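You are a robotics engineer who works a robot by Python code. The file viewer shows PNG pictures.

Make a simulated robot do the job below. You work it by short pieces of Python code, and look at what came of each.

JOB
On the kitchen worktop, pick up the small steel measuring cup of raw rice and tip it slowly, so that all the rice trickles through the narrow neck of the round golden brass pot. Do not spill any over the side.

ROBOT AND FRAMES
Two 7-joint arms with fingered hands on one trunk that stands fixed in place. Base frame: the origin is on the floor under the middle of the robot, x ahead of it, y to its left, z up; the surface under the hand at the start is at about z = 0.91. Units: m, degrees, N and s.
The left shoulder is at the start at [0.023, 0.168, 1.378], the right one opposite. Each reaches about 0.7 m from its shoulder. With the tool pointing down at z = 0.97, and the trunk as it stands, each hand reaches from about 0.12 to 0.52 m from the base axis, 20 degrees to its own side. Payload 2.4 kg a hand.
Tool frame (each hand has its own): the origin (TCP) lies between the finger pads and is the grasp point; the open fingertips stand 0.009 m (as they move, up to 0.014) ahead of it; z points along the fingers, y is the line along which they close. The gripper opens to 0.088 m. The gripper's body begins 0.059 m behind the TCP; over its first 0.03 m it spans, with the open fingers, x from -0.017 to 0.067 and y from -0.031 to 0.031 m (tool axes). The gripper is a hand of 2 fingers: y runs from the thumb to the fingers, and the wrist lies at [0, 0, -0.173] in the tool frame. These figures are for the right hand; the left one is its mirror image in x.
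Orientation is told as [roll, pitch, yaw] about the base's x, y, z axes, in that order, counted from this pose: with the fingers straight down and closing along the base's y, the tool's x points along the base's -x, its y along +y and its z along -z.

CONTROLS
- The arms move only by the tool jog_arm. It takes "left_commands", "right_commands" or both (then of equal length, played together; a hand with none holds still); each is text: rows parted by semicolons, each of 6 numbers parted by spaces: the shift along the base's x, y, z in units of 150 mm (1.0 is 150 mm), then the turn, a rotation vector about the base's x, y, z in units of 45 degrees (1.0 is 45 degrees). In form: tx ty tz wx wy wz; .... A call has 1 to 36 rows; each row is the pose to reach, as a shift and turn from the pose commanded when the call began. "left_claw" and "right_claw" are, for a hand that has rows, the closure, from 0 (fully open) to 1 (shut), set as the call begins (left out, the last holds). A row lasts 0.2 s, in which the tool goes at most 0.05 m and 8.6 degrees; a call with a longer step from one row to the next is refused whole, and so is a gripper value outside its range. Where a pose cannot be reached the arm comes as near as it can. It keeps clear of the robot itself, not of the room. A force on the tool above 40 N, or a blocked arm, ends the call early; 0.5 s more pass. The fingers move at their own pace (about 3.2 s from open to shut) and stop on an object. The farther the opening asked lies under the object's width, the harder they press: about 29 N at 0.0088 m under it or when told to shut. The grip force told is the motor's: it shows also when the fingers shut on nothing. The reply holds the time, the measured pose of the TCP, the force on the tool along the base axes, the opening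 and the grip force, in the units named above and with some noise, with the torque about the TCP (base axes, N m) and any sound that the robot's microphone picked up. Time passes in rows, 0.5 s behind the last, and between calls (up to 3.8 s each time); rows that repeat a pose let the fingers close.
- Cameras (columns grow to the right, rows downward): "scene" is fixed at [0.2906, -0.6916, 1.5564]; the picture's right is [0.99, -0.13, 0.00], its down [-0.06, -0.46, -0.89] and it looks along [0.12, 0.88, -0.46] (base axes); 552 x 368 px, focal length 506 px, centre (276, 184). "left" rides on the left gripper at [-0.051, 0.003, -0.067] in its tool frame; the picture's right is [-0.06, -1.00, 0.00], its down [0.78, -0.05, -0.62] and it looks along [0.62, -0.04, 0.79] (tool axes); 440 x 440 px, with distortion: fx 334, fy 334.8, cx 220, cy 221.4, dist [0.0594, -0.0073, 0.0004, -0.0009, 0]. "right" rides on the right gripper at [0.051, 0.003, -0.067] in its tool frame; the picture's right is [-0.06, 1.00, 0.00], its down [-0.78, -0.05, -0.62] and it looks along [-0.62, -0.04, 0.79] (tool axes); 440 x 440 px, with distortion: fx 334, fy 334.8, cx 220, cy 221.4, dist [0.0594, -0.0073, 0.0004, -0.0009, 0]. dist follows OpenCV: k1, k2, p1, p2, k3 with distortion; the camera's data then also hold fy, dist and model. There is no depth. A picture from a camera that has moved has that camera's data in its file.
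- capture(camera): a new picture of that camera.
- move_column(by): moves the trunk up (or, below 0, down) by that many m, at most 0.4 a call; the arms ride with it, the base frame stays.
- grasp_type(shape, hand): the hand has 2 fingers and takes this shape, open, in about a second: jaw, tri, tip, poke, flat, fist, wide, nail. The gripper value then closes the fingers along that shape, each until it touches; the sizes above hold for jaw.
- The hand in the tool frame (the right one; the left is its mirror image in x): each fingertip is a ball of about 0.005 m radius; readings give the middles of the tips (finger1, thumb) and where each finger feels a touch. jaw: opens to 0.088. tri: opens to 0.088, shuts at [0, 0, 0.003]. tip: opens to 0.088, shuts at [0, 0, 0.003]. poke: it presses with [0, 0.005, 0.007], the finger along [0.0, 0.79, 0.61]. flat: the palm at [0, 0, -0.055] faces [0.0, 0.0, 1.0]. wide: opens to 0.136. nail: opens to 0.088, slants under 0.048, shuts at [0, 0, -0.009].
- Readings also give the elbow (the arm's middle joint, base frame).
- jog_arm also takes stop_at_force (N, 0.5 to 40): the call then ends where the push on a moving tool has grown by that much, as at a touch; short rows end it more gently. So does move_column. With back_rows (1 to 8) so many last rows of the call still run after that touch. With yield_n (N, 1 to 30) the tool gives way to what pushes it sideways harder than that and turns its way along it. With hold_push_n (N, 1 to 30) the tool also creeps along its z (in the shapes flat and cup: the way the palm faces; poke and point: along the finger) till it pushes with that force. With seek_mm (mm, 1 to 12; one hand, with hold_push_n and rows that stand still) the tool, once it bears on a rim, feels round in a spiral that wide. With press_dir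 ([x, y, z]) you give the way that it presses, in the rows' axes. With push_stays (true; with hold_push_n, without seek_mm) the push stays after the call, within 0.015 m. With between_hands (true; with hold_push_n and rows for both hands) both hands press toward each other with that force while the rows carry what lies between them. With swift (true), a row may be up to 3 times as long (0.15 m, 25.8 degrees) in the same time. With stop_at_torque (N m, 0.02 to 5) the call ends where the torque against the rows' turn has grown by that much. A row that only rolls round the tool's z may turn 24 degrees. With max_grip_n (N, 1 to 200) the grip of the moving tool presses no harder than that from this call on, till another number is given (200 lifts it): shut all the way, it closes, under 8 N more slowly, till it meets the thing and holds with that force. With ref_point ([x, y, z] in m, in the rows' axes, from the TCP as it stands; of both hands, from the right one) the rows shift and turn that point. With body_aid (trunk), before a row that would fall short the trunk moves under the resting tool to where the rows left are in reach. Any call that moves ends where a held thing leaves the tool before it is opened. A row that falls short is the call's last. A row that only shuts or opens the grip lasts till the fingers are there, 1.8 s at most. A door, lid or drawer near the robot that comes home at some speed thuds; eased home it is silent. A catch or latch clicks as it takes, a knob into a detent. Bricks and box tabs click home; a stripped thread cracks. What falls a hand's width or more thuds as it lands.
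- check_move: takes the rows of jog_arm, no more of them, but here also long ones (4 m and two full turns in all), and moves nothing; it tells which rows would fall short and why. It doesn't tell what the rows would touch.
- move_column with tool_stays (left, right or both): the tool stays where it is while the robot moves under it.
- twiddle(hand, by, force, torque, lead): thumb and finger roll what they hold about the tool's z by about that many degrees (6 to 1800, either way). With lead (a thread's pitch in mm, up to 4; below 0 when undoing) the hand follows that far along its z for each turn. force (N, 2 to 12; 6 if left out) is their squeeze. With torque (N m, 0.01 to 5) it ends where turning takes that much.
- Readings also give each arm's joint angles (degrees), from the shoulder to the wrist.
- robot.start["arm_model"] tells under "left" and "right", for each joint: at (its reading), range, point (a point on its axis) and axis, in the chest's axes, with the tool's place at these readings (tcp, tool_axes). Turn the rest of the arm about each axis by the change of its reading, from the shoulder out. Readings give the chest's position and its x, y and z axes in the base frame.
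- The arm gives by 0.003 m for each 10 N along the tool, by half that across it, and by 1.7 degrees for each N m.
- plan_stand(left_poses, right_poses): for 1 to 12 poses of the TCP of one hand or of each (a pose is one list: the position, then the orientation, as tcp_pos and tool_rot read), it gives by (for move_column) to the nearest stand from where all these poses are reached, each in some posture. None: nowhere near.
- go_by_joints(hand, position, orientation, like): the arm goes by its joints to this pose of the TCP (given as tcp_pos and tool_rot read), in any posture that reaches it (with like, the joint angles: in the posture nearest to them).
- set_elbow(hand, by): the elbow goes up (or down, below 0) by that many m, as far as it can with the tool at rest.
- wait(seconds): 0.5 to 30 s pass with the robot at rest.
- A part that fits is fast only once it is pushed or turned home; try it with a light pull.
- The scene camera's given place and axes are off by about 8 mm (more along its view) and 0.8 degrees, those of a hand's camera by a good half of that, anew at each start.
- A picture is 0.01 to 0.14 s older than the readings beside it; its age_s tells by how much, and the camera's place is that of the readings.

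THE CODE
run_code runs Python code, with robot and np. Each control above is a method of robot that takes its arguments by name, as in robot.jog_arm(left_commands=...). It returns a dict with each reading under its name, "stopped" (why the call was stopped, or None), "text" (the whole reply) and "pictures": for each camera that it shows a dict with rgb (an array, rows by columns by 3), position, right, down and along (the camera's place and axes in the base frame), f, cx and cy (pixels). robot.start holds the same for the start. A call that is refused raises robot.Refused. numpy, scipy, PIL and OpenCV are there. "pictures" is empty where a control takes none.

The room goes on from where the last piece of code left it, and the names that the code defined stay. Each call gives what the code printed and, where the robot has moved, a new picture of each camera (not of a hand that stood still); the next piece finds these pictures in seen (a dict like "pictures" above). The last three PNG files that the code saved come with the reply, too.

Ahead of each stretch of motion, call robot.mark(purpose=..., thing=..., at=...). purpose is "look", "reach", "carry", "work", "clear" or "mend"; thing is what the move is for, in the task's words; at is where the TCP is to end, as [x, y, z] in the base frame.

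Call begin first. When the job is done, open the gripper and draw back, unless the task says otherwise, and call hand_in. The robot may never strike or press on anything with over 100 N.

Request:
begin()

```text
The code runs in /workdir/runs/start0.
clock: 0.0
left_tcp_pos: [0.4458, 0.152, 1.3537]
left_tool_rot: [-0.1, 0.1, 0.0]
left_force: [0.4, -0.4, -0.1]
left_wrist_torque: [-0.01, 0.01, 0.0]
left_grip_width: 0.0879
left_grasp_force: 0.1
left_shape: jaw
left_fingertips: [[-0.0001, 0.0493, 0.0027], [-0.0002, -0.0496, 0.0034]]
left_joint angles: [103.8, 33.5, -78.9, 75.3, -83.5, 110.3, -46.0]
left_elbow: [0.2567, 0.2948, 1.4369]
right_tcp_pos: [0.3003, -0.1975, 1.3167]
right_tool_rot: [-0.1, 0.1, 0.0]
right_force: [-1.2, -0.9, 0.4]
right_wrist_torque: [0.04, 0.01, -0.01]
right_grip_width: 0.0882
right_grasp_force: 0.0
right_shape: jaw
right_fingertips: [[-0.0002, 0.0489, 0.0038], [0.0001, -0.0487, 0.0031]]
right_joint angles: [85.5, 59.6, -57.0, 123.3, -75.7, 115.1, 156.1]
right_elbow: [0.1798, -0.3875, 1.3769]
trunk travel left (down, up): [-0.606, 0.243]
chest position: [0.0065, -0.0008, 1.3775]
chest axes: [[0.9999, 0.0, -0.0135], [0.0, 1.0, 0.0004], [0.0135, -0.0004, 0.9999]]
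at 0 s; pictures: scene, right, left
```

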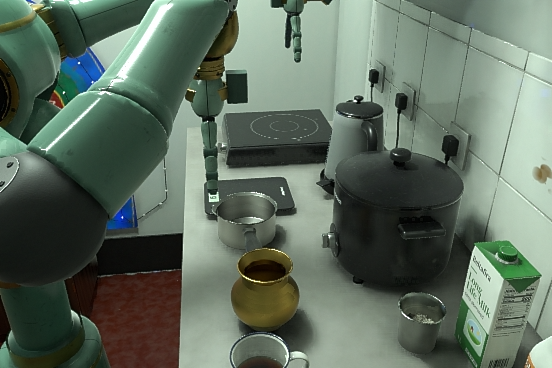

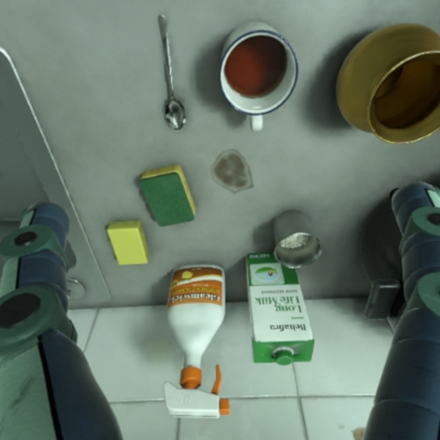

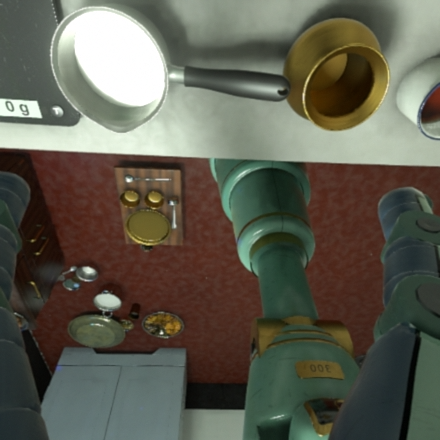

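```python
import numpy as np, cv2
from PIL import Image
S=robot.start
print(S.keys())
for k,p in S['pictures'].items():
    print(k,{a:b for a,b in p.items() if a!='rgb'})
print(S['arm_model'])
def save(p,name,box=None,s=3):
    im=Image.fromarray(np.asarray(p['rgb']).astype(np.uint8))
    if box: im=im.crop(box)
    im=im.resize((im.width*s,im.height*s),Image.BICUBIC); im.save(name)
save(S['pictures']['scene'],'a.png',s=2)
save(S['pictures']['right'],'b.png',s=2)
save(S['pictures']['left'],'c.png',s=2)
```

```text
dict_keys(['stopped', 'text', 'clock', 'left_tcp_pos', 'left_tool_rot', 'left_force', 'left_wrist_torque', 'left_grip_width', 'left_grasp_force', 'left_shape', 'left_fingertips', 'left_joint angles', 'left_elbow', 'right_tcp_pos', 'right_tool_rot', 'right_force', 'right_wrist_torque', 'right_grip_width', 'right_grasp_force', 'right_shape', 'right_fingertips', 'right_joint angles', 'right_elbow', 'trunk travel left (down, up)', 'chest position', 'chest axes', 'pictures', 'arm_model'])
scene {'position': array([ 0.2906, -0.6916,  1.5564]), 'right': array([ 0.9909, -0.1348,  0.    ]), 'down': array([-0.0621, -0.4567, -0.8875]), 'along': array([ 0.1196,  0.8794, -0.4609]), 'f': 505.5, 'cx': 276.0, 'cy': 184.0, 'age_s': 0.111}
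right {'position': array([ 0.2478, -0.1939,  1.3845]), 'right': array([ 6.30e-02,  9.98e-01, -6.00e-04]), 'down': array([ 0.7848, -0.0492,  0.6178]), 'along': array([ 0.6165, -0.0394, -0.7864]), 'f': 334.0, 'cx': 220.0, 'cy': 221.4, 'fy': 334.8, 'dist': array([ 0.0594, -0.0073,  0.0004, -0.0009,  0.    ]), 'model': 'radial', 'age_s': 0.031}
left {'position': array([0.4972, 0.1548, 1.4202]), 'right': array([ 0.0619, -0.9981,  0.001 ]), 'down': array([-0.7836, -0.0481,  0.6193]), 'along': array([-0.6181, -0.0391, -0.7852]), 'f': 334.0, 'cx': 220.0, 'cy': 221.4, 'fy': 334.8, 'dist': array([ 0.0594, -0.0073,  0.0004, -0.0009,  0.    ]), 'model': 'radial', 'age_s': 0.023}
{'left': {'at': [103.83, 33.47, -78.93, 75.3, -83.55, 110.26, -45.97], 'range': [[-66.0, 170.0], [-23.0, 147.0], [-147.0, 147.0], [2.0, 144.0], [-164.0, 164.0], [-115.0, 115.0], [-172.0, 172.0]], 'point': [[0.0154, 0.1043, 0.0003], [0.0154, 0.1684, 0.0003], [0.0811, 0.2131, 0.0167], [0.2474, 0.2951, 0.0636], [0.3189, 0.2634, 0.0954], [0.4324, 0.1528, 0.1563], [0.4333, 0.1527, 0.1013]], 'axis': [[0.0, -1.0, 0.0004], [-0.2423, 0.0004, 0.9702], [-0.8093, -0.5516, -0.2019], [0.3406, -0.1606, -0.9264], [-0.6683, 0.6517, -0.3587], [0.6954, 0.7186, 0.0098], [-0.0164, 0.0022, 0.9999]], 'slides': [False, False, False, False, False, False, False], 'tcp': [0.4352, 0.1524, -0.0168], 'tool_axes': [[-0.9999, 0.0006, -0.0164], [0.0006, 1.0, -0.0022], [0.0164, -0.0022, -0.9999]]}, 'right': {'at': [85.54, 59.57, -57.01, 123.25, -75.74, 115.11, 156.05], 'range': [[-66.0, 170.0], [-23.0, 147.0], [-147.0, 147.0], [2.0, 144.0], [-164.0, 164.0], [-115.0, 115.0], [-172.0, 172.0]], 'point': [[0.0154, -0.1032, 0.0004], [0.0154, -0.1672, 0.0004], [0.0564, -0.2372, -0.0026], [0.1729, -0.3887, 0.0038], [0.2247, -0.336, 0.0446], [0.2859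, -0.1954, 0.1175], [0.2867, -0.1954, 0.0625]], 'axis': [[0.0, -1.0, 0.0004], [-0.0745, -0.0004, -0.9972], [0.5051, -0.8622, -0.0374], [-0.4057, -0.2755, 0.8715], [0.36, 0.8282, 0.4294], [-0.9141, 0.4051, -0.0149], [0.0159, -0.0009, -0.9999]], 'slides': [False, False, False, False, False, False, False], 'tcp': [0.2886, -0.1956, -0.0556], 'tool_axes': [[-0.9999, -0.0008, -0.0159], [-0.0008, 1.0, -0.0009], [0.0159, -0.0009, -0.9999]]}}
at 0 s; pictures: a.png, b.png, c.png
```

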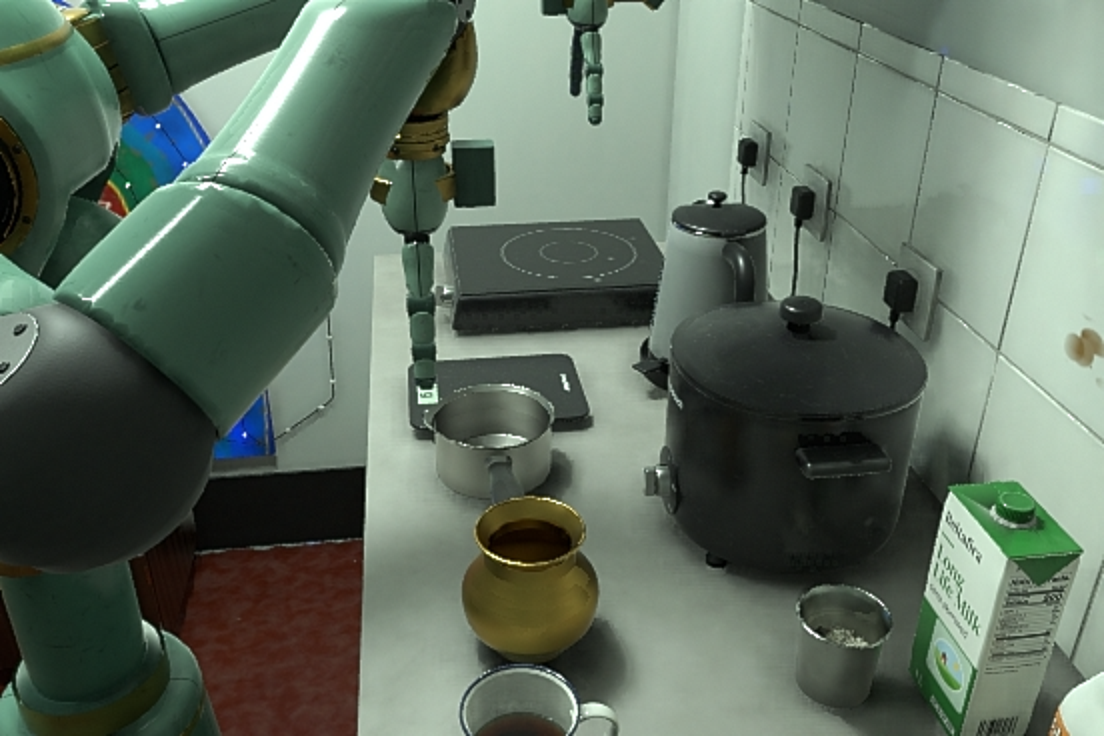

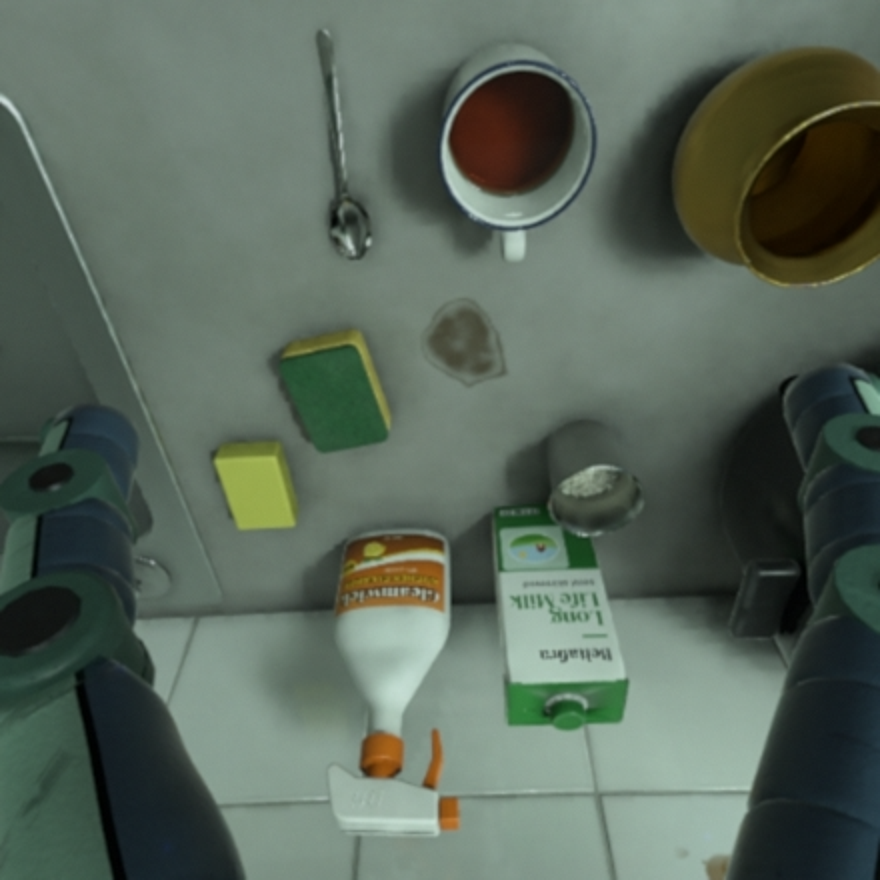

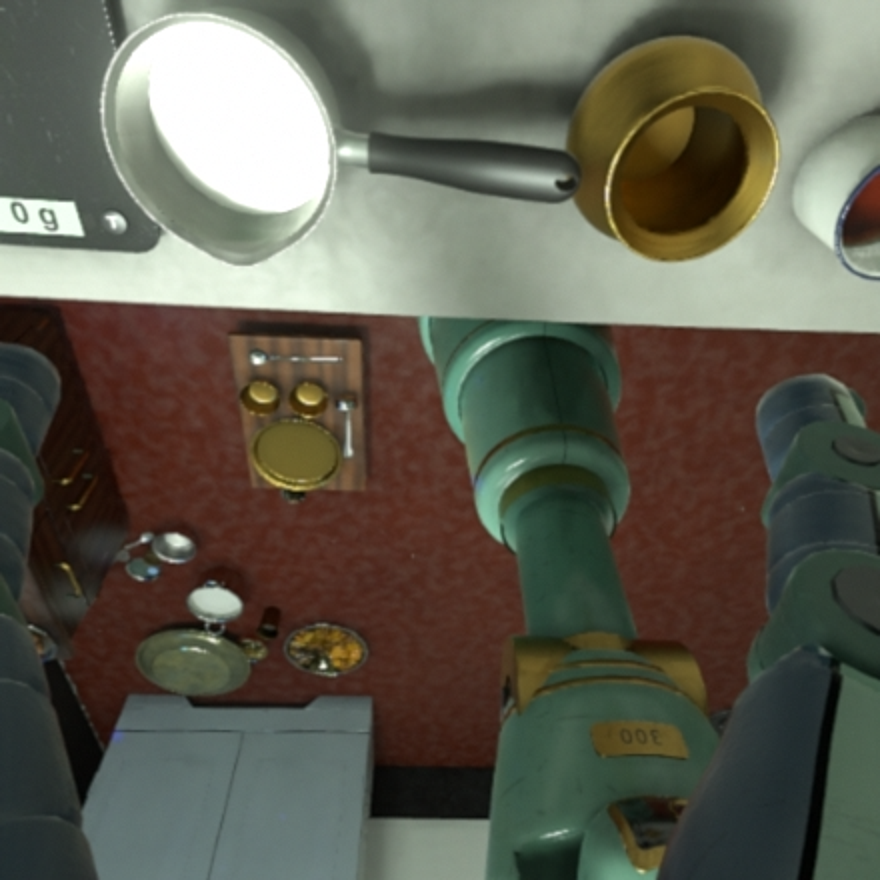

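```python
P0=S['pictures']
save(P0['scene'],'a.png',box=(215,235,335,345),s=8)
save(P0['scene'],'b.png',box=(375,270,475,368),s=8)
save(P0['scene'],'c.png',box=(160,0,340,210),s=5)
```

```text
at 0 s; pictures: a.png, b.png, c.png
```

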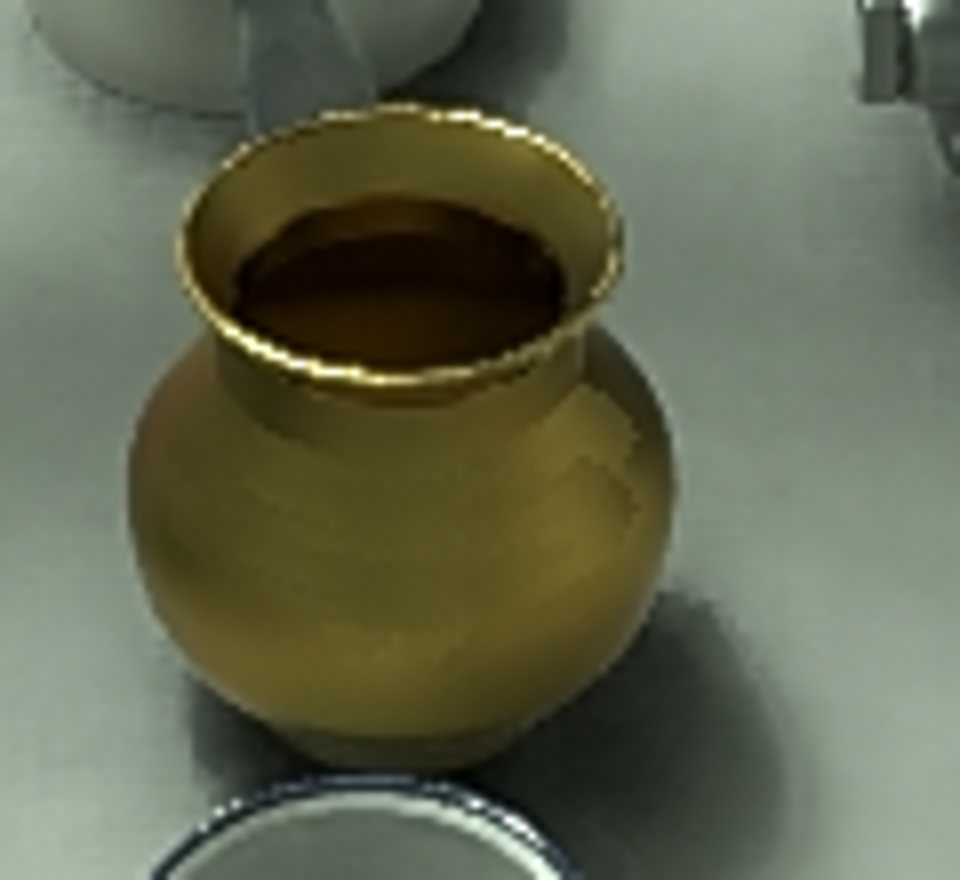

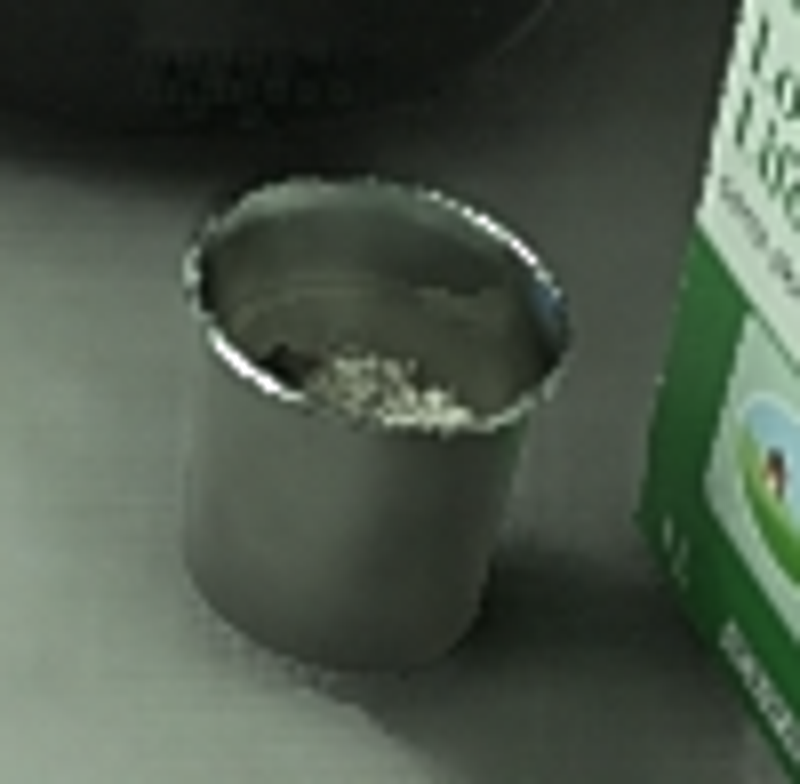

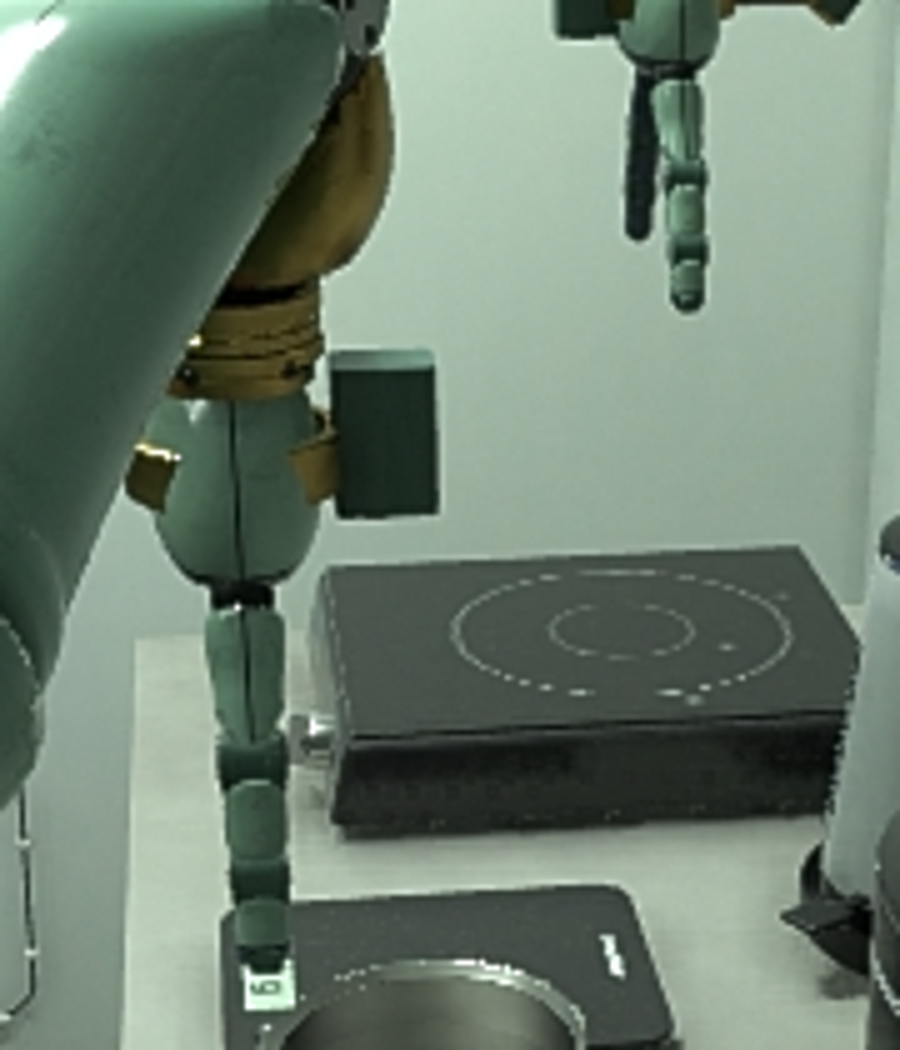

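```python
save(P0['right'],'d.png',box=(255,195,345,285),s=9)
save(P0['right'],'e.png',box=(320,10,440,160),s=6)
save(P0['left'],'f.png',box=(270,5,410,145),s=6)
```

```text
at 0 s; pictures: d.png, e.png, f.png
```

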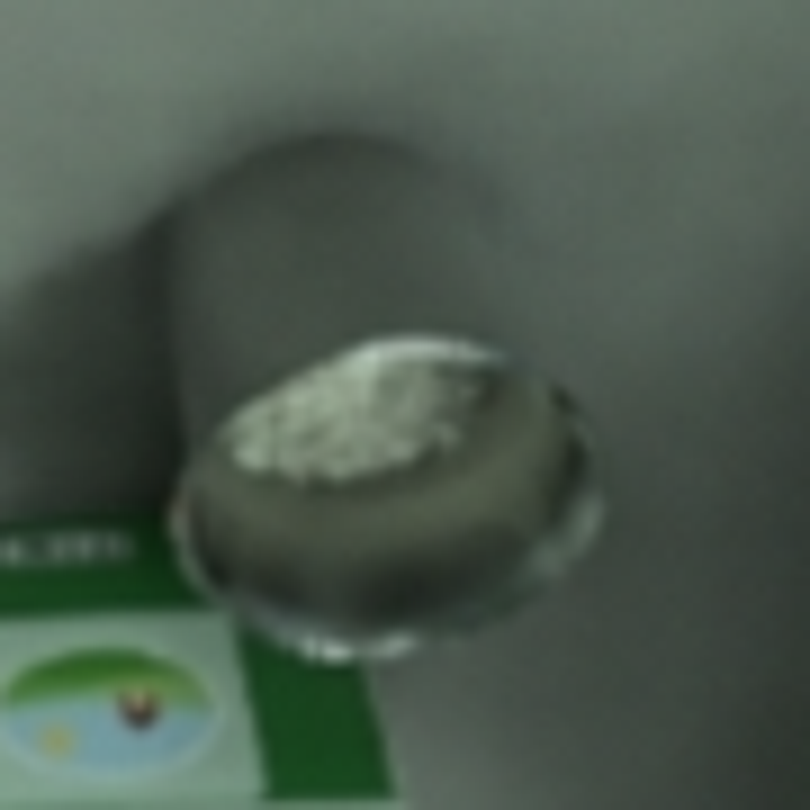

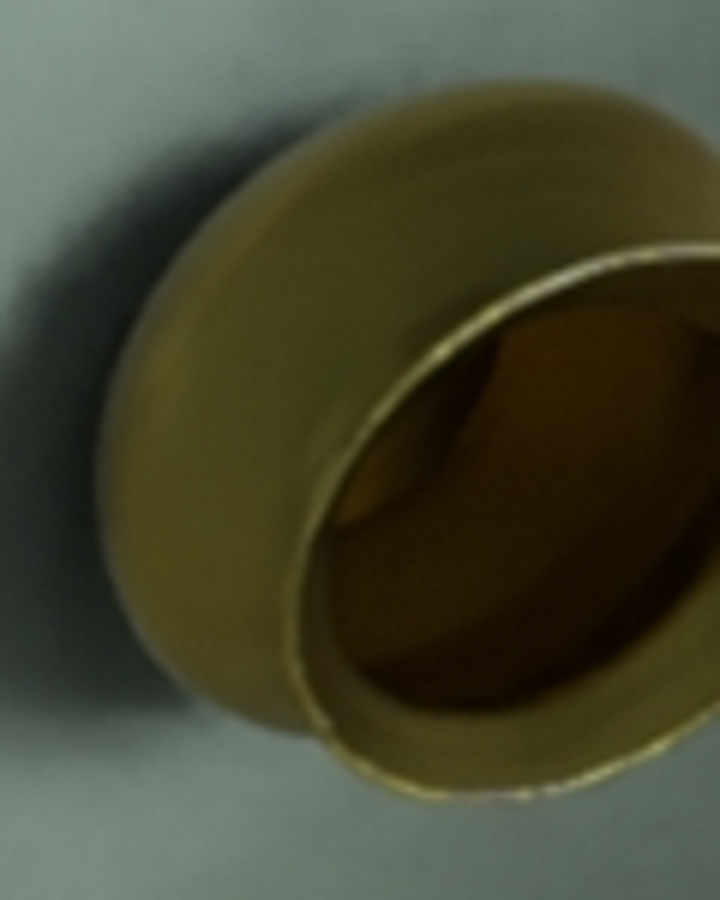

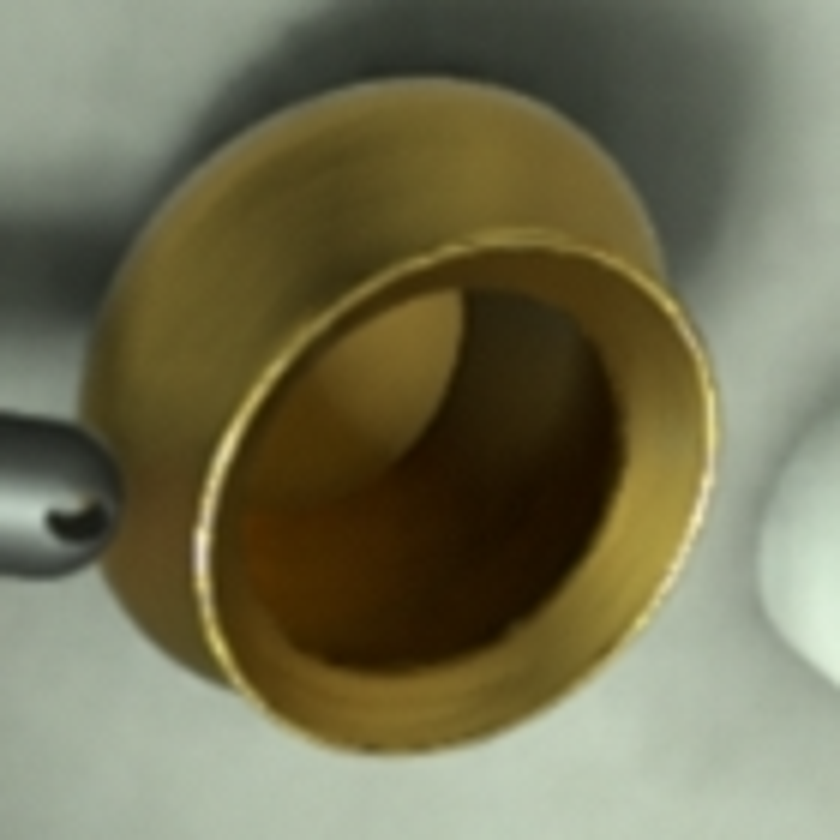

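```python
from scipy.optimize import least_squares
from scipy.spatial.transform import Rotation as Rot
def ray(p,u,v):
    if 'dist' in p:
        K=np.array([[p['f'],0,p['cx']],[0,p.get('fy',p['f']),p['cy']],[0,0,1]])
        x,y=cv2.undistortPoints(np.array([[[u,v]]],float),K,np.array(p['dist']))[0,0]
    else: x,y=(u-p['cx'])/p['f'],(v-p['cy'])/p['f']
    d=x*np.array(p['right'])+y*np.array(p['down'])+np.array(p['along'])
    return np.array(p['position']),d/np.linalg.norm(d)
def onz(p,u,v,z):
    o,d=ray(p,u,v); return o+d*(z-o[2])/d[2]
def proj(p,X):
    X=np.atleast_2d(X)-p['position']
    c=np.stack([X@p['right'],X@p['down'],X@p['along']],1)
    if 'dist' in p:
        K=np.array([[p['f'],0,p['cx']],[0,p.get('fy',p['f']),p['cy']],[0,0,1]])
        return cv2.projectPoints(c,np.zeros(3),np.zeros(3),K,np.array(p['dist']))[0][:,0]
    return c[:,:2]/c[:,2:]*p['f']+[p['cx'],p['cy']]
def unz(pts,box,s): return np.array(pts,float)/s+box[:2]
def fit(obs,x0):
    def f(x):
        r=[]
        for p,pts in obs:
            for u,v in pts:
                q=onz(p,u,v,x[2]); r.append(np.hypot(q[0]-x[0],q[1]-x[1])-x[3])
        return r
    s=least_squares(f,x0); return s.x.round(4),np.std(s.fun).round(4)
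def fitz(p,pts,z):
    Q=np.array([onz(p,u,v,z) for u,v in pts])
    s=least_squares(lambda x:np.hypot(Q[:,0]-x[0],Q[:,1]-x[1])-x[2],[*Q.mean(0)[:2],.03]); return s.x.round(4),np.std(s.fun).round(4)
pot_s=unz([(183,255),(215,180),(290,125),(400,107),(500,125),(580,175),(619,245),(590,305),(510,358),(400,381),(300,365),(220,320)],(215,235),8)
pot_r=unz([(700,247),(600,265),(495,315),(440,352),(350,450),(300,570),(293,650),(325,725),(420,793),(525,796),(660,748)],(320,10),6)
pot_l=unz([(520,238),(620,265),(690,330),(712,420),(700,510),(650,615),(560,695),(400,752),(300,735),(230,670),(203,550),(230,440),(300,330),(400,265)],(270,5),6)
cup_s=unz([(190,275),(225,215),(300,183),(380,183),(470,213),(530,257),(570,325),(545,390),(490,422),(400,425),(280,388),(225,345)],(375,270),8)
cup_r=unz([(178,520),(210,440),(290,380),(400,345),(480,352),(560,395),(597,490),(560,565),(470,625),(340,652),(250,625),(195,570)],(255,195),9)
sc,ri,le=P0['scene'],P0['right'],P0['left']
print('pot all',fit([(sc,pot_s),(ri,pot_r),(le,pot_l)],[.36,0,1,.04]))
print('pot s r',fit([(sc,pot_s),(ri,pot_r)],[.36,0,1,.04]))
print('pot s l',fit([(sc,pot_s),(le,pot_l)],[.36,0,1,.04]))
print('pot r l',fit([(ri,pot_r),(le,pot_l)],[.36,0,1,.04]))
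print('cup',fit([(sc,cup_s),(ri,cup_r)],[.6,-.1,1,.04]))
for z in (1.0,1.01,1.02,1.03):
    print(z,fitz(sc,pot_s,z),fitz(ri,pot_r,z),fitz(le,pot_l,z))
for z in (.97,.98,.99,1.0):
    print(z,fitz(sc,cup_s,z),fitz(ri,cup_r,z))
cb_s=unz([(187,560),(220,615),(280,655),(350,672),(420,662),(475,620)],(375,270),8)
cb_r=unz([(190,195),(250,150),(330,130),(420,150),(480,200)],(255,195),9)
print(fitz(sc,cb_s,.91),fitz(ri,cb_r,.91))
```

```text
pot all (array([0.3774, 0.0073, 1.033 , 0.0478]), np.float64(0.0062))
pot s r (array([ 0.3694, -0.0093,  1.0494,  0.0449]), np.float64(0.0037))
pot s l (array([0.3767, 0.0093, 1.0328, 0.0472]), np.float64(0.0067))
pot r l (array([0.3832, 0.0041, 1.0242, 0.0467]), np.float64(0.0004))
cup (array([ 0.6114, -0.0962,  1.0033,  0.0361]), np.float64(0.0012))
1.0 (array([0.3717, 0.0559, 0.0502]), np.float64(0.0011)) (array([0.3926, 0.0171, 0.0499]), np.float64(0.0003)) (array([ 0.3761, -0.005 ,  0.0495]), np.float64(0.0004))
1.01 (array([0.3703, 0.0425, 0.0493]), np.float64(0.0011)) (array([0.3889, 0.0116, 0.0486]), np.float64(0.0003)) (array([ 0.3789, -0.0012,  0.0483]), np.float64(0.0004))
1.02 (array([0.3688, 0.029 , 0.0484]), np.float64(0.0011)) (array([0.3851, 0.0061, 0.0473]), np.float64(0.0003)) (array([0.3818, 0.0026, 0.0471]), np.float64(0.0004))
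1.03 (array([0.3674, 0.0156, 0.0475]), np.float64(0.0011)) (array([0.3813, 0.0006, 0.046 ]), np.float64(0.0003)) (array([0.3847, 0.0064, 0.046 ]), np.float64(0.0004))
0.97 (array([ 0.6294, -0.0608,  0.039 ]), np.float64(0.0004)) (array([ 0.6444, -0.0871,  0.0386]), np.float64(0.0005))
0.98 (array([ 0.6237, -0.0716,  0.0383]), np.float64(0.0004)) (array([ 0.6348, -0.0897,  0.0377]), np.float64(0.0005))
0.99 (array([ 0.6179, -0.0823,  0.0377]), np.float64(0.0004)) (array([ 0.6252, -0.0923,  0.0367]), np.float64(0.0005))
1.0 (array([ 0.6121, -0.0931,  0.037 ]), np.float64(0.0004)) (array([ 0.6157, -0.0948,  0.0358]), np.float64(0.0005))
(array([ 0.6205, -0.0759,  0.0312]), np.float64(0.0003)) (array([ 0.6347, -0.0902,  0.0334]), np.float64(0.0004))
at 0 s; pictures: none, as the robot has not moved
```

```python
tc=dict(position=np.array([.051,.003,-.067]),right=np.array([-.063,.998,0]),down=np.array([-.7848,-.0492,-.6178]),along=np.array([-.6165,-.0394,.7864]),f=334,fy=334.8,cx=220,cy=221.4,dist=ri['dist'])
def onx(u,v,x):
    o,d=ray(tc,u/2,v/2); return (o+d*(x-o[0])/d[0]).round(4)
for uv in [(52,478),(35,620),(872,437)]: print('joint',onx(*uv,.008))
for uv in [(100,407),(137,440),(135,520),(135,600),(155,680),(200,760),(243,870),(783,400),(803,470),(808,560),(810,620),(770,720),(730,870)]: print('inner',onx(*uv,0))
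# neighbours
mug_r=np.array([(441,150),(460,95),(520,63),(575,90),(596,145),(570,205),(515,230),(460,205)])/2
mug_s=np.array([(461,715),(480,678),(520,665),(560,678),(580,712)])/2
for z in (.98,.99,1.0,1.01): print('mug',z,fitz(ri,mug_r,z),fitz(sc,mug_s,z))
print('milk base',onz(ri,493/2,510/2,.91),onz(sc,910/2,668/2,.91))
for z in (1.08,1.1,1.12): print('milk top',onz(ri,507/2,683/2,z),onz(ri,627/2,679/2,z))
print('spray',onz(ri,395/2,530/2,.91))
print('sponge',onz(ri,360/2,345/2,.935),onz(ri,388/2,440/2,.935))
ck=np.array([(670,350),(700,395),(790,418),(880,410),(926,375),(900,335),(720,308)])/2
for z in (1.08,1.1,1.12): print('cooker',z,fitz(sc,ck,z))
print('cooker foot',onz(sc,716/2,566/2,.91))
def tri(a,b):
    A=np.zeros((3,3));B=np.zeros(3)
    for o,d in (a,b):
        M=np.eye(3)-np.outer(d,d);A+=M;B+=M@o
    return np.linalg.solve(A,B).round(3)
print('cooker handle',tri(ray(sc,805/2,466/2),ray(ri,745/2,567/2)),tri(ray(sc,890/2,460/2),ray(ri,735/2,635/2)))
R0=np.diag([-1.,1,-1])
def Rm(rpy): return Rot.from_euler('xyz',rpy,degrees=True).as_matrix()@R0
def rpy(R): return Rot.from_matrix(R@R0.T).as_euler('xyz',degrees=True)
def Rg(head,dip,camup=True):
    h,d=np.radians([head,dip]); z=np.array([np.cos(h)*np.cos(d),np.sin(h)*np.cos(d),-np.sin(d)])
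    y=np.array([-np.sin(h),np.cos(h),0])*(-1 if camup else 1)
    return np.stack([np.cross(y,z),y,z],1)
for head in (0,20,40):
  for dip in (20,30,40,50):
    for cu in (True,False):
        r=robot.plan_stand(right_poses=[[.635,-.09,.95,*rpy(Rg(head,dip,cu))]])
        print(head,dip,cu,r['text'][:200])
```

```text
joint [ 0.008  -0.0392 -0.0147]
joint [ 0.008  -0.0323 -0.0325]
joint [ 0.008   0.0423 -0.0146]
inner [ 0.     -0.0474  0.0098]
inner [ 0.     -0.0394  0.0018]
inner [ 0.     -0.0342 -0.0131]
inner [ 0.     -0.0301 -0.0243]
inner [ 0.     -0.025  -0.0332]
inner [ 0.     -0.019  -0.0404]
inner [ 0.     -0.0137 -0.0481]
inner [0.     0.043  0.0033]
inner [ 0.      0.0399 -0.01  ]
inner [ 0.      0.035  -0.0228]
inner [ 0.      0.0323 -0.0296]
inner [ 0.      0.0254 -0.0387]
inner [ 0.      0.0189 -0.0487]
mug 0.98 (array([ 0.3587, -0.1568,  0.0438]), np.float64(0.0006)) (array([ 0.3417, -0.1379,  0.0445]), np.float64(0.0006))
mug 0.99 (array([ 0.356 , -0.1577,  0.0427]), np.float64(0.0006)) (array([ 0.3408, -0.1475,  0.0437]), np.float64(0.0006))
mug 1.0 (array([ 0.3532, -0.1587,  0.0416]), np.float64(0.0006)) (array([ 0.3399, -0.1571,  0.043 ]), np.float64(0.0006))
mug 1.01 (array([ 0.3505, -0.1596,  0.0405]), np.float64(0.0006)) (array([ 0.339 , -0.1667,  0.0422]), np.float64(0.0006))
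milk base [ 0.70636786 -0.17111321  0.91      ] [ 0.69406182 -0.07028453  0.91      ]
milk top [ 0.73250698 -0.17105472  1.08      ] [ 0.73172235 -0.07666548  1.08      ]
milk top [ 0.70067072 -0.17255523  1.1       ] [ 0.69993763 -0.08436562  1.1       ]
milk top [ 0.66883447 -0.17405574  1.12      ] [ 0.66815292 -0.09206575  1.12      ]
spray [ 0.72786182 -0.26978186  0.91      ]
sponge [ 0.50147888 -0.27158316  0.935     ] [ 0.59439083 -0.26046939  0.935     ]
cooker 1.08 (array([0.6686, 0.2128, 0.1334]), np.float64(0.0034))
cooker 1.1 (array([0.6527, 0.1749, 0.1278]), np.float64(0.0033))
cooker 1.12 (array([0.6369, 0.1369, 0.1222]), np.float64(0.0031))
cooker foot [0.56371539 0.09063342 0.91      ]
cooker handle [ 0.593 -0.018  1.093] [ 0.675 -0.005  1.085]
0 20 True by: -0.4
0 20 False by: -0.4
0 30 True by: -0.4
0 30 False by: -0.4
0 40 True by: -0.4
0 40 False by: -0.4
0 50 True by: -0.4
0 50 False by: -0.4
20 20 True by: -0.4
20 20 False by: -0.4
20 30 True by: -0.4
20 30 False by: -0.4
20 40 True by: -0.4
20 40 False by: -0.4
20 50 True by: -0.4
20 50 False by: -0.4
40 20 True by: -0.4
40 20 False by: -0.4
40 30 True by: -0.4
40 30 False by: -0.4
40 40 True by: -0.4
40 40 False by: -0.4
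40 50 True by: None
40 50 False by: None
at 0 s; pictures: scene
```

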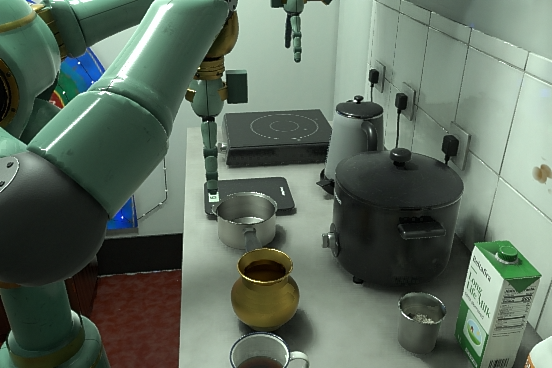

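```python
print(r)
for dip in (15,30):
  for x in (.5,.54,.56,.58,.6,.61,.62,.635,.66,.7,.75):
    r=robot.plan_stand(right_poses=[[x,-.09,.955,*rpy(Rg(0,dip,True))]])
    print(dip,x,r['text'][:200])
def rows(poses,p0,Rc):
    return '; '.join(' '.join('%.5f'%v for v in [*((np.array(p)-p0)/.15),*(Rot.from_matrix(R@Rc.T).as_rotvec(degrees=True)/45)]) for p,R in poses)
pc=np.array(S['right_tcp_pos']);Rc=Rm(S['right_tool_rot'])
for cu in (True,False):
    print(robot.check_move(right_commands=rows([([.635,-.09,.955],Rg(0,30,cu))],pc,Rc))['text'])
```

```text
{'stopped': None, 'text': 'by: None', 'by': None, 'pictures': {}}
15 0.5 by: -0.2
15 0.54 by: -0.2
15 0.56 by: -0.2
15 0.58 by: -0.3
15 0.6 by: -0.3
15 0.61 by: -0.3
15 0.62 by: -0.3
15 0.635 by: -0.4
15 0.66 by: -0.4
15 0.7 by: -0.5
15 0.75 by: None
30 0.5 by: -0.1
30 0.54 by: -0.2
30 0.56 by: -0.2
30 0.58 by: -0.3
30 0.6 by: -0.3
30 0.61 by: -0.3
30 0.62 by: -0.4
30 0.635 by: -0.4
30 0.66 by: -0.4
30 0.7 by: -0.4
30 0.75 by: None
right hand would fall short: row 1 (row 1: the arm is stretched; short by 0.06 m and 21.0 degrees; the last pose is in reach with the trunk moved by -0.2 m; with body_aid the robot looks for a place from which the rows are in reach)
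right fingertips at the last pose, as now bent (base frame): [[0.636, -0.138, 0.954], [0.635, -0.04, 0.954]]
right hand would fall short: row 1 (row 1: joint 5, 7 at its end (1 is at the shoulder); short by 0.053 m and 6.0 degrees; the last pose is in reach with the trunk moved by -0.2 m; with body_aid the robot looks for a place from which the rows are in reach)
right fingertips at the last pose, as now bent (base frame): [[0.636, -0.04, 0.954], [0.635, -0.138, 0.954]]
at 0 s; pictures: scene
```

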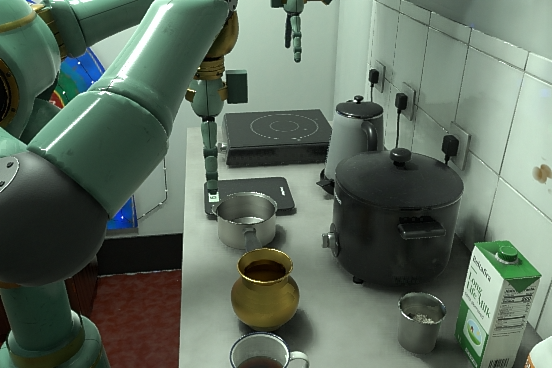

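```python
AM=S['arm_model']['right']
lo,hi=np.array(AM['range']).T
def fk(q,ch):
    R=np.eye(3);t=np.zeros(3);pts=[]
    for i in range(7):
        p=np.array(AM['point'][i]);a=np.array(AM['axis'][i]);a=a/np.linalg.norm(a)
        pts.append(R@p+t)
        Ri=Rot.from_rotvec(a*np.radians(q[i]-AM['at'][i])).as_matrix()
        t=R@(p-Ri@p)+t;R=R@Ri
    cp,cR=ch
    return cp+cR@(R@np.array(AM['tcp'])+t),cR@R@np.array(AM['tool_axes']).T,[cp+cR@p for p in pts]
def chest(r): return np.array(r['chest position']),np.array(r['chest axes']).T
ch0=chest(S);q0=np.array(S['right_joint angles'])
print(fk(q0,ch0)[:2],fk(q0,ch0)[2][3])
def ik(p,R,q,ch,w=.002,elb=None):
    def f(x):
        a,b,pts=fk(x,ch)
        r=[*((a-p)*10),*Rot.from_matrix(b@R.T).as_rotvec(),*(w*np.radians(x-q))]
        if elb is not None: r.append((pts[3][2]-elb)*.5)
        return r
    s=least_squares(f,np.clip(q,lo+.01,hi-.01),bounds=(lo,hi),x_scale=50,max_nfev=60)
    return s.x,np.linalg.norm(s.fun[:6])
np.set_printoptions(suppress=True,precision=4,linewidth=160)
ch1=(ch0[0]+[0.01,0,-.23],ch0[1])
G=Rg(8,28);pg=np.array([.637,-.09,.955])
rng=np.random.default_rng(0)
for q5 in (-120,-60,0,60,120):
  for q7 in (-100,100):
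    q,e=ik(pg,G,np.array([70,20,-60,45,q5,20,q7]),ch1,elb=1.08)
    print(q.round(0),round(e,4),fk(q,ch1)[2][3])
```

```text
(array([ 0.29405171, -0.19638055,  1.31774194]), array([[-1.00001650e+00, -4.72457953e-04,  1.58549690e-03],
       [-4.53436558e-04,  1.00000063e+00, -3.85853892e-04],
       [-1.58603980e-03, -3.73731792e-04, -1.00001669e+00]])) [ 0.17931735 -0.38958492  1.3787145 ]
[  75.   24.  -87.   64. -155.   36.  -26.] 0.0 [ 0.2816 -0.2512  1.0798]
[ 75.  24. -87.  64.  25. -36. 154.] 0.0 [ 0.2816 -0.2511  1.0798]
[  75.   24.  -87.   64. -155.   36.  -26.] 0.0 [ 0.2816 -0.2512  1.0798]
[ 75.  24. -87.  64.  25. -36. 154.] 0.0 [ 0.2816 -0.2511  1.0798]
[  75.   24.  -87.   64. -155.   36.  -26.] 0.0 [ 0.2816 -0.2512  1.0798]
[ 75.  24. -87.  64.  25. -36. 154.] 0.0 [ 0.2816 -0.2511  1.0798]
[  93.   19. -124.   64.   25.  -28. -172.] 0.0054 [ 0.2955 -0.2344  1.1446]
[ 75.  24. -87.  64.  25. -36. 154.] 0.0 [ 0.2816 -0.2511  1.0799]
[  50.  -23.   26.   63.  164.   46. -113.] 0.0509 [ 0.2414 -0.0734  1.0026]
[ 100.   14. -147.   62.  164.   17.   68.] 0.1689 [ 0.2983 -0.2172  1.1696]
at 0 s; pictures: none, as the robot has not moved
```

```python
POT=np.array([.383,.004,1.024])
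print('pan handle end',[onz(le,578/2,178/2,z) for z in (.98,1.0,1.02)])
# rice level on the far wall
for uv in [(255+330/9,195+478/9)]:
    for z in (.93,.94,.945,.95,.96): q=onz(ri,*uv,z);print(z,np.hypot(q[0]-.635,q[1]+.09))
def box(x,y,z,n=4): return np.array([[a,b,c] for a in np.linspace(*x,n) for b in np.linspace(*y,n) for c in np.linspace(*z,n)])
HP={'cam':box((.03,.068),(-.02,.022),(-.089,-.057)),'box':box((-.048,-.02),(-.025,.025),(-.115,-.068)),'body':box((-.02,.02),(-.032,.032),(-.17,-.055)),
    'fing':np.array([[a,s*(.033+t*.015),-.055+t*.066] for a in (-.008,0,.008) for s in (-1,1) for t in np.linspace(0,1,8)])}
prof=np.array([(0.0,1.025),(.048,1.025),(.04,1.008),(.04,.998),(.055,.985),(.064,.962),(.06,.935)])
prof=np.vstack([np.linspace(prof[i],prof[i+1],25) for i in range(len(prof)-1)])
def dpot(X):
    r=np.hypot(X[:,0]-POT[0],X[:,1]-POT[1]);return np.hypot(r[:,None]-prof[:,0],X[:,2,None]-prof[:,1]).min()
def pourR(head,dip,phi,th):
    a=np.radians(head+phi);d=np.array([np.cos(a),np.sin(a),0]);T=Rot.from_rotvec(np.cross([0,0,1],d)*np.radians(th)).as_matrix()
    return d,T,T@Rg(head,dip)
ang=np.linspace(0,2*np.pi,48,endpoint=False)
CUP=np.array([[r*np.cos(a),r*np.sin(a),h] for r,h in [*zip(np.linspace(.033,.0355,14),np.linspace(-.045,.022,14)),(.038,.025)] for a in ang])
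def liph(th): return np.interp(th,[0,30,45,60,75,90,140],[.085,.07,.047,.03,.017,.01,.01])
for dip,head,phi in [(25,30,45),(25,40,55),(25,45,70),(25,20,50),(25,50,35)]:
  for qs in ([75,24,-87,64,-155,36,-26],[75,24,-87,64,25,-36,154]):
    print('dip,head,phi',dip,head,phi);q=np.array(qs,float)
    for th in (0,30,60,90,110,125,135):
        d,T,R=pourR(head,dip,phi,th)
        p=POT-d*.01+[0,0,liph(th)]-T@(d*.038+[0,0,.025])
        q,e=ik(p,R,q,ch1,elb=1.08+th*.0005)
        print(' ',th,q.round(0),round(e,3),fk(q,ch1)[2][3].round(2),{k:int(1000*dpot(v@R.T+p)) for k,v in HP.items()},int(1000*dpot(CUP@T.T+p)))
```

```text
am': 18, 'box': 73, 'body': 32, 'fing': 21} 9
dip,head,phi 25 30 45
  0 [ 66.  49. -60. 144.  36. -73. 149.] 0.039 [ 0.21 -0.36  1.08] {'cam': 113, 'box': 81, 'body': 77, 'fing': 47} 14
  30 [  74.   34.  -56.  137.   50. -107.  130.] 0.0 [ 0.26 -0.3   1.1 ] {'cam': 117, 'box': 105, 'body': 92, 'fing': 36} 10
  60 [  94.   25.  -80.  125.   62. -115.  127.] 0.004 [ 0.29 -0.26  1.17] {'cam': 86, 'box': 91, 'body': 74, 'fing': 10} 10
  90 [ 113.    7. -103.  108.   79. -115.  119.] 0.005 [ 0.29 -0.17  1.24] {'cam': 50, 'box': 82, 'body': 53, 'fing': 3} 9
  110 [ 120.   -8. -116.   96.   88. -115.  107.] 0.003 [ 0.27 -0.11  1.27] {'cam': 32, 'box': 81, 'body': 46, 'fing': 11} 9
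  125 [ 123.  -20. -127.   87.   94. -115.   95.] 0.003 [ 0.25 -0.06  1.27] {'cam': 22, 'box': 77, 'body': 37, 'fing': 17} 9
  135 [ 124.  -23. -130.   85.   94. -115.   88.] 0.078 [ 0.24 -0.04  1.26] {'cam': 18, 'box': 73, 'body': 32, 'fing': 21} 9
dip,head,phi 25 40 55
  0 [  64.   54.  -57.  138. -136.   58.  -45.] 0.0 [ 0.2  -0.37  1.08] {'cam': 112, 'box': 76, 'body': 74, 'fing': 47} 14
  30 [  73.   42.  -57.  136. -131.   90.  -63.] 0.0 [ 0.24 -0.33  1.1 ] {'cam': 114, 'box': 96, 'body': 84, 'fing': 34} 10
  60 [  80.   29.  -69.  132. -139.  113.  -76.] 0.0 [ 0.28 -0.28  1.11] {'cam': 80, 'box': 82, 'body': 66, 'fing': 6} 10
  90 [ 106.   15. -100.  123. -127.  115.  -72.] 0.006 [ 0.29 -0.21  1.21] {'cam': 45, 'box': 72, 'body': 44, 'fing': 0} 9
  110 [ 117.    1. -113.  116. -118.  115.  -75.] 0.005 [ 0.28 -0.15  1.26] {'cam': 27, 'box': 72, 'body': 37, 'fing': 8} 9
  125 [ 122.  -10. -122.  111. -113.  115.  -80.] 0.003 [ 0.26 -0.1   1.27] {'cam': 18, 'box': 69, 'body': 30, 'fing': 14} 9
  135 [ 124.  -17. -127.  107. -110.  115.  -84.] 0.003 [ 0.25 -0.07  1.27] {'cam': 14, 'box': 65, 'body': 24, 'fing': 18} 9
dip,head,phi 25 40 55
  0 [ 64.  54. -57. 138.  44. -58. 135.] 0.0 [ 0.2  -0.37  1.08] {'cam': 112, 'box': 76, 'body': 74, 'fing': 47} 14
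  30 [ 73.  42. -57. 136.  49. -90. 117.] 0.0 [ 0.24 -0.33  1.1 ] {'cam': 114, 'box': 96, 'body': 84, 'fing': 34} 10
  60 [  80.   29.  -69.  132.   41. -113.  104.] 0.0 [ 0.28 -0.28  1.11] {'cam': 80, 'box': 82, 'body': 66, 'fing': 6} 10
  90 [ 106.   15. -100.  123.   53. -115.  108.] 0.006 [ 0.29 -0.21  1.21] {'cam': 45, 'box': 72, 'body': 44, 'fing': 0} 9
  110 [ 117.    1. -113.  116.   62. -115.  105.] 0.005 [ 0.28 -0.15  1.26] {'cam': 27, 'box': 72, 'body': 37, 'fing': 8} 9
  125 [ 122.  -10. -122.  111.   67. -115.  100.] 0.003 [ 0.26 -0.1   1.27] {'cam': 18, 'box': 69, 'body': 30, 'fing': 14} 9
  135 [ 124.  -17. -127.  107.   70. -115.   96.] 0.003 [ 0.25 -0.07  1.27] {'cam': 14, 'box': 65, 'body': 24, 'fing': 18} 9
dip,head,phi 25 45 70
  0 [  64.   53.  -57.  132. -128.   52.  -54.] 0.0 [ 0.2  -0.37  1.08] {'cam': 111, 'box': 68, 'body': 69, 'fing': 47} 14
  30 [  72.   47.  -60.  134. -136.   74.  -70.] 0.0 [ 0.23 -0.35  1.1 ] {'cam': 108, 'box': 82, 'body': 72, 'fing': 32} 10
  60 [  79.   39.  -76.  137. -152.   91.  -80.] 0.0 [ 0.26 -0.32  1.11] {'cam': 70, 'box': 66, 'body': 51, 'fing': 2} 10
  90 [  90.   28.  -95.  135. -164.  107.  -89.] 0.002 [ 0.28 -0.27  1.14] {'cam': 37, 'box': 56, 'body': 31, 'fing': 0} 9
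  110 [ 101.   17. -110.  133. -164.  115.  -91.] 0.004 [ 0.3  -0.22  1.19] {'cam': 20, 'box': 56, 'body': 24, 'fing': 5} 9
  125 [ 116.    3. -126.  131. -153.  115.  -81.] 0.01 [ 0.28 -0.16  1.25] {'cam': 10, 'box': 55, 'body': 18, 'fing': 12} 9
  135 [ 122.   -8. -134.  129. -147.  115.  -77.] 0.005 [ 0.27 -0.11  1.27] {'cam': 7, 'box': 53, 'body': 13, 'fing': 16} 9
dip,head,phi 25 45 70
  0 [ 64.  53. -57. 132.  52. -52. 126.] 0.0 [ 0.2  -0.37  1.08] {'cam': 111, 'box': 68, 'body': 69, 'fing': 47} 14
  30 [ 72.  47. -60. 134.  44. -74. 111.] 0.0 [ 0.23 -0.35  1.1 ] {'cam': 108, 'box': 82, 'body': 72, 'fing': 32} 10
  60 [ 79.  39. -76. 137.  28. -91. 100.] 0.0 [ 0.26 -0.32  1.11] {'cam': 70, 'box': 66, 'body': 51, 'fing': 2} 10
  90 [  86.   28.  -91.  135.   13. -108.   87.] 0.0 [ 0.28 -0.27  1.13] {'cam': 37, 'box': 56, 'body': 31, 'fing': 0} 9
  110 [  99.   19. -108.  133.   13. -115.   86.] 0.012 [ 0.3  -0.23  1.18] {'cam': 20, 'box': 56, 'body': 24, 'fing': 5} 9
  125 [ 116.    3. -126.  131.   27. -115.   99.] 0.01 [ 0.28 -0.16  1.25] {'cam': 10, 'box': 55, 'body': 18, 'fing': 12} 9
  135 [ 122.   -8. -134.  129.   33. -115.  103.] 0.005 [ 0.27 -0.11  1.27] {'cam': 7, 'box': 53, 'body': 13, 'fing': 16} 9
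dip,head,phi 25 20 50
  0 [  70.   41.  -63.  144. -149.   92.  -23.] 0.094 [ 0.24 -0.33  1.08] {'cam': 112, 'box': 78, 'body': 76, 'fing': 47} 14
  30 [  78.   30.  -62.  138. -135.  115.  -40.] 0.001 [ 0.28 -0.28  1.11] {'cam': 115, 'box': 101, 'body': 88, 'fing': 35} 10
  60 [ 102.   21.  -89.  125. -115.  115.  -40.] 0.006 [ 0.29 -0.24  1.2 ] {'cam': 83, 'box': 87, 'body': 70, 'fing': 7} 10
  90 [ 115.    3. -108.  107.  -98.  115.  -54.] 0.004 [ 0.28 -0.16  1.25] {'cam': 47, 'box': 77, 'body': 49, 'fing': 1} 9
  110 [ 122.  -11. -120.   94.  -89.  115.  -68.] 0.003 [ 0.26 -0.09  1.27] {'cam': 30, 'box': 77, 'body': 41, 'fing': 9} 9
  125 [ 124.  -22. -130.   85.  -84.  115.  -82.] 0.003 [ 0.24 -0.05  1.27] {'cam': 20, 'box': 73, 'body': 34, 'fing': 15} 9
  135 [ 124.  -23. -130.   86.  -87.  115.  -89.] 0.12 [ 0.24 -0.04  1.26] {'cam': 16, 'box': 69, 'body': 28, 'fing': 19} 9
dip,head,phi 25 20 50
  0 [ 70.  40. -63. 144.  31. -92. 157.] 0.094 [ 0.24 -0.33  1.08] {'cam': 112, 'box': 78, 'body': 76, 'fing': 47} 14
  30 [  78.   30.  -62.  138.   45. -115.  141.] 0.001 [ 0.28 -0.28  1.11] {'cam': 115, 'box': 101, 'body': 88, 'fing': 35} 10
  60 [ 102.   21.  -89.  125.   65. -115.  140.] 0.006 [ 0.29 -0.24  1.2 ] {'cam': 83, 'box': 87, 'body': 70, 'fing': 7} 10
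  90 [ 115.    3. -108.  107.   82. -115.  127.] 0.004 [ 0.28 -0.16  1.25] {'cam': 47, 'box': 77, 'body': 49, 'fing': 1} 9
  110 [ 122.  -11. -120.   94.   91. -115.  112.] 0.003 [ 0.26 -0.09  1.27] {'cam': 30, 'box': 77, 'body': 41, 'fing': 9} 9
  125 [ 124.  -22. -130.   85.   96. -115.   99.] 0.003 [ 0.24 -0.05  1.27] {'cam': 20, 'box': 73, 'body': 34, 'fing': 15} 9
  135 [ 124.  -23. -130.   86.   93. -115.   91.] 0.12 [ 0.24 -0.04  1.26] {'cam': 16, 'box': 69, 'body': 28, 'fing': 19} 9
dip,head,phi 25 50 35
  0 [  61.   57.  -54.  136. -122.   49.  -60.] 0.0 [ 0.18 -0.38  1.08] {'cam': 114, 'box': 85, 'body': 81, 'fing': 47} 14
  30 [  72.   42.  -51.  131. -115.   90.  -72.] 0.0 [ 0.24 -0.33  1.1 ] {'cam': 121, 'box': 112, 'body': 99, 'fing': 39} 10
  60 [  81.   27.  -63.  123. -119.  115.  -78.] 0.001 [ 0.28 -0.27  1.12] {'cam': 92, 'box': 100, 'body': 83, 'fing': 16} 10
  90 [ 107.   13.  -95.  109. -105.  115.  -77.] 0.004 [ 0.29 -0.2   1.22] {'cam': 55, 'box': 91, 'body': 62, 'fing': 8} 9
  110 [ 117.   -2. -110.   98.  -95.  115.  -84.] 0.004 [ 0.28 -0.13  1.26] {'cam': 37, 'box': 91, 'body': 54, 'fing': 16} 9
  125 [ 122.  -15. -122.   89.  -89.  115.  -92.] 0.003 [ 0.26 -0.08  1.27] {'cam': 26, 'box': 85, 'body': 45, 'fing': 21} 9
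  135 [ 123.  -23. -129.   84.  -86.  115.  -98.] 0.007 [ 0.24 -0.04  1.26] {'cam': 22, 'box': 79, 'body': 38, 'fing': 24} 9
dip,head,phi 25 50 35
  0 [ 61.  57. -54. 136.  58. -49. 120.] 0.0 [ 0.18 -0.38  1.08] {'cam': 114, 'box': 85, 'body': 81, 'fing': 47} 14
  30 [ 72.  42. -51. 131.  65. -90. 108.] 0.0 [ 0.24 -0.33  1.1 ] {'cam': 121, 'box': 112, 'body': 99, 'fing': 39} 10
  60 [  81.   27.  -63.  123.   61. -115.  102.] 0.001 [ 0.28 -0.27  1.12] {'cam': 92, 'box': 100, 'body': 83, 'fing': 16} 10
  90 [ 107.   13.  -95.  109.   75. -115.  103.] 0.004 [ 0.29 -0.2   1.22] {'cam': 55, 'box': 91, 'body': 62, 'fing': 8} 9
  110 [ 117.   -2. -110.   98.   85. -115.   96.] 0.004 [ 0.28 -0.13  1.26] {'cam': 37, 'box': 91, 'body': 54, 'fing': 16} 9
  125 [ 122.  -15. -122.   89.   91. -115.   88.] 0.003 [ 0.26 -0.08  1.27] {'cam': 26, 'box': 85, 'body': 45, 'fing': 21} 9
  135 [ 123.  -23. -129.   84.   94. -115.   82.] 0.007 [ 0.24 -0.04  1.26] {'cam': 22, 'box': 79, 'body': 38, 'fing': 24} 9
at 0 s; pictures: none, as the robot has not moved
```

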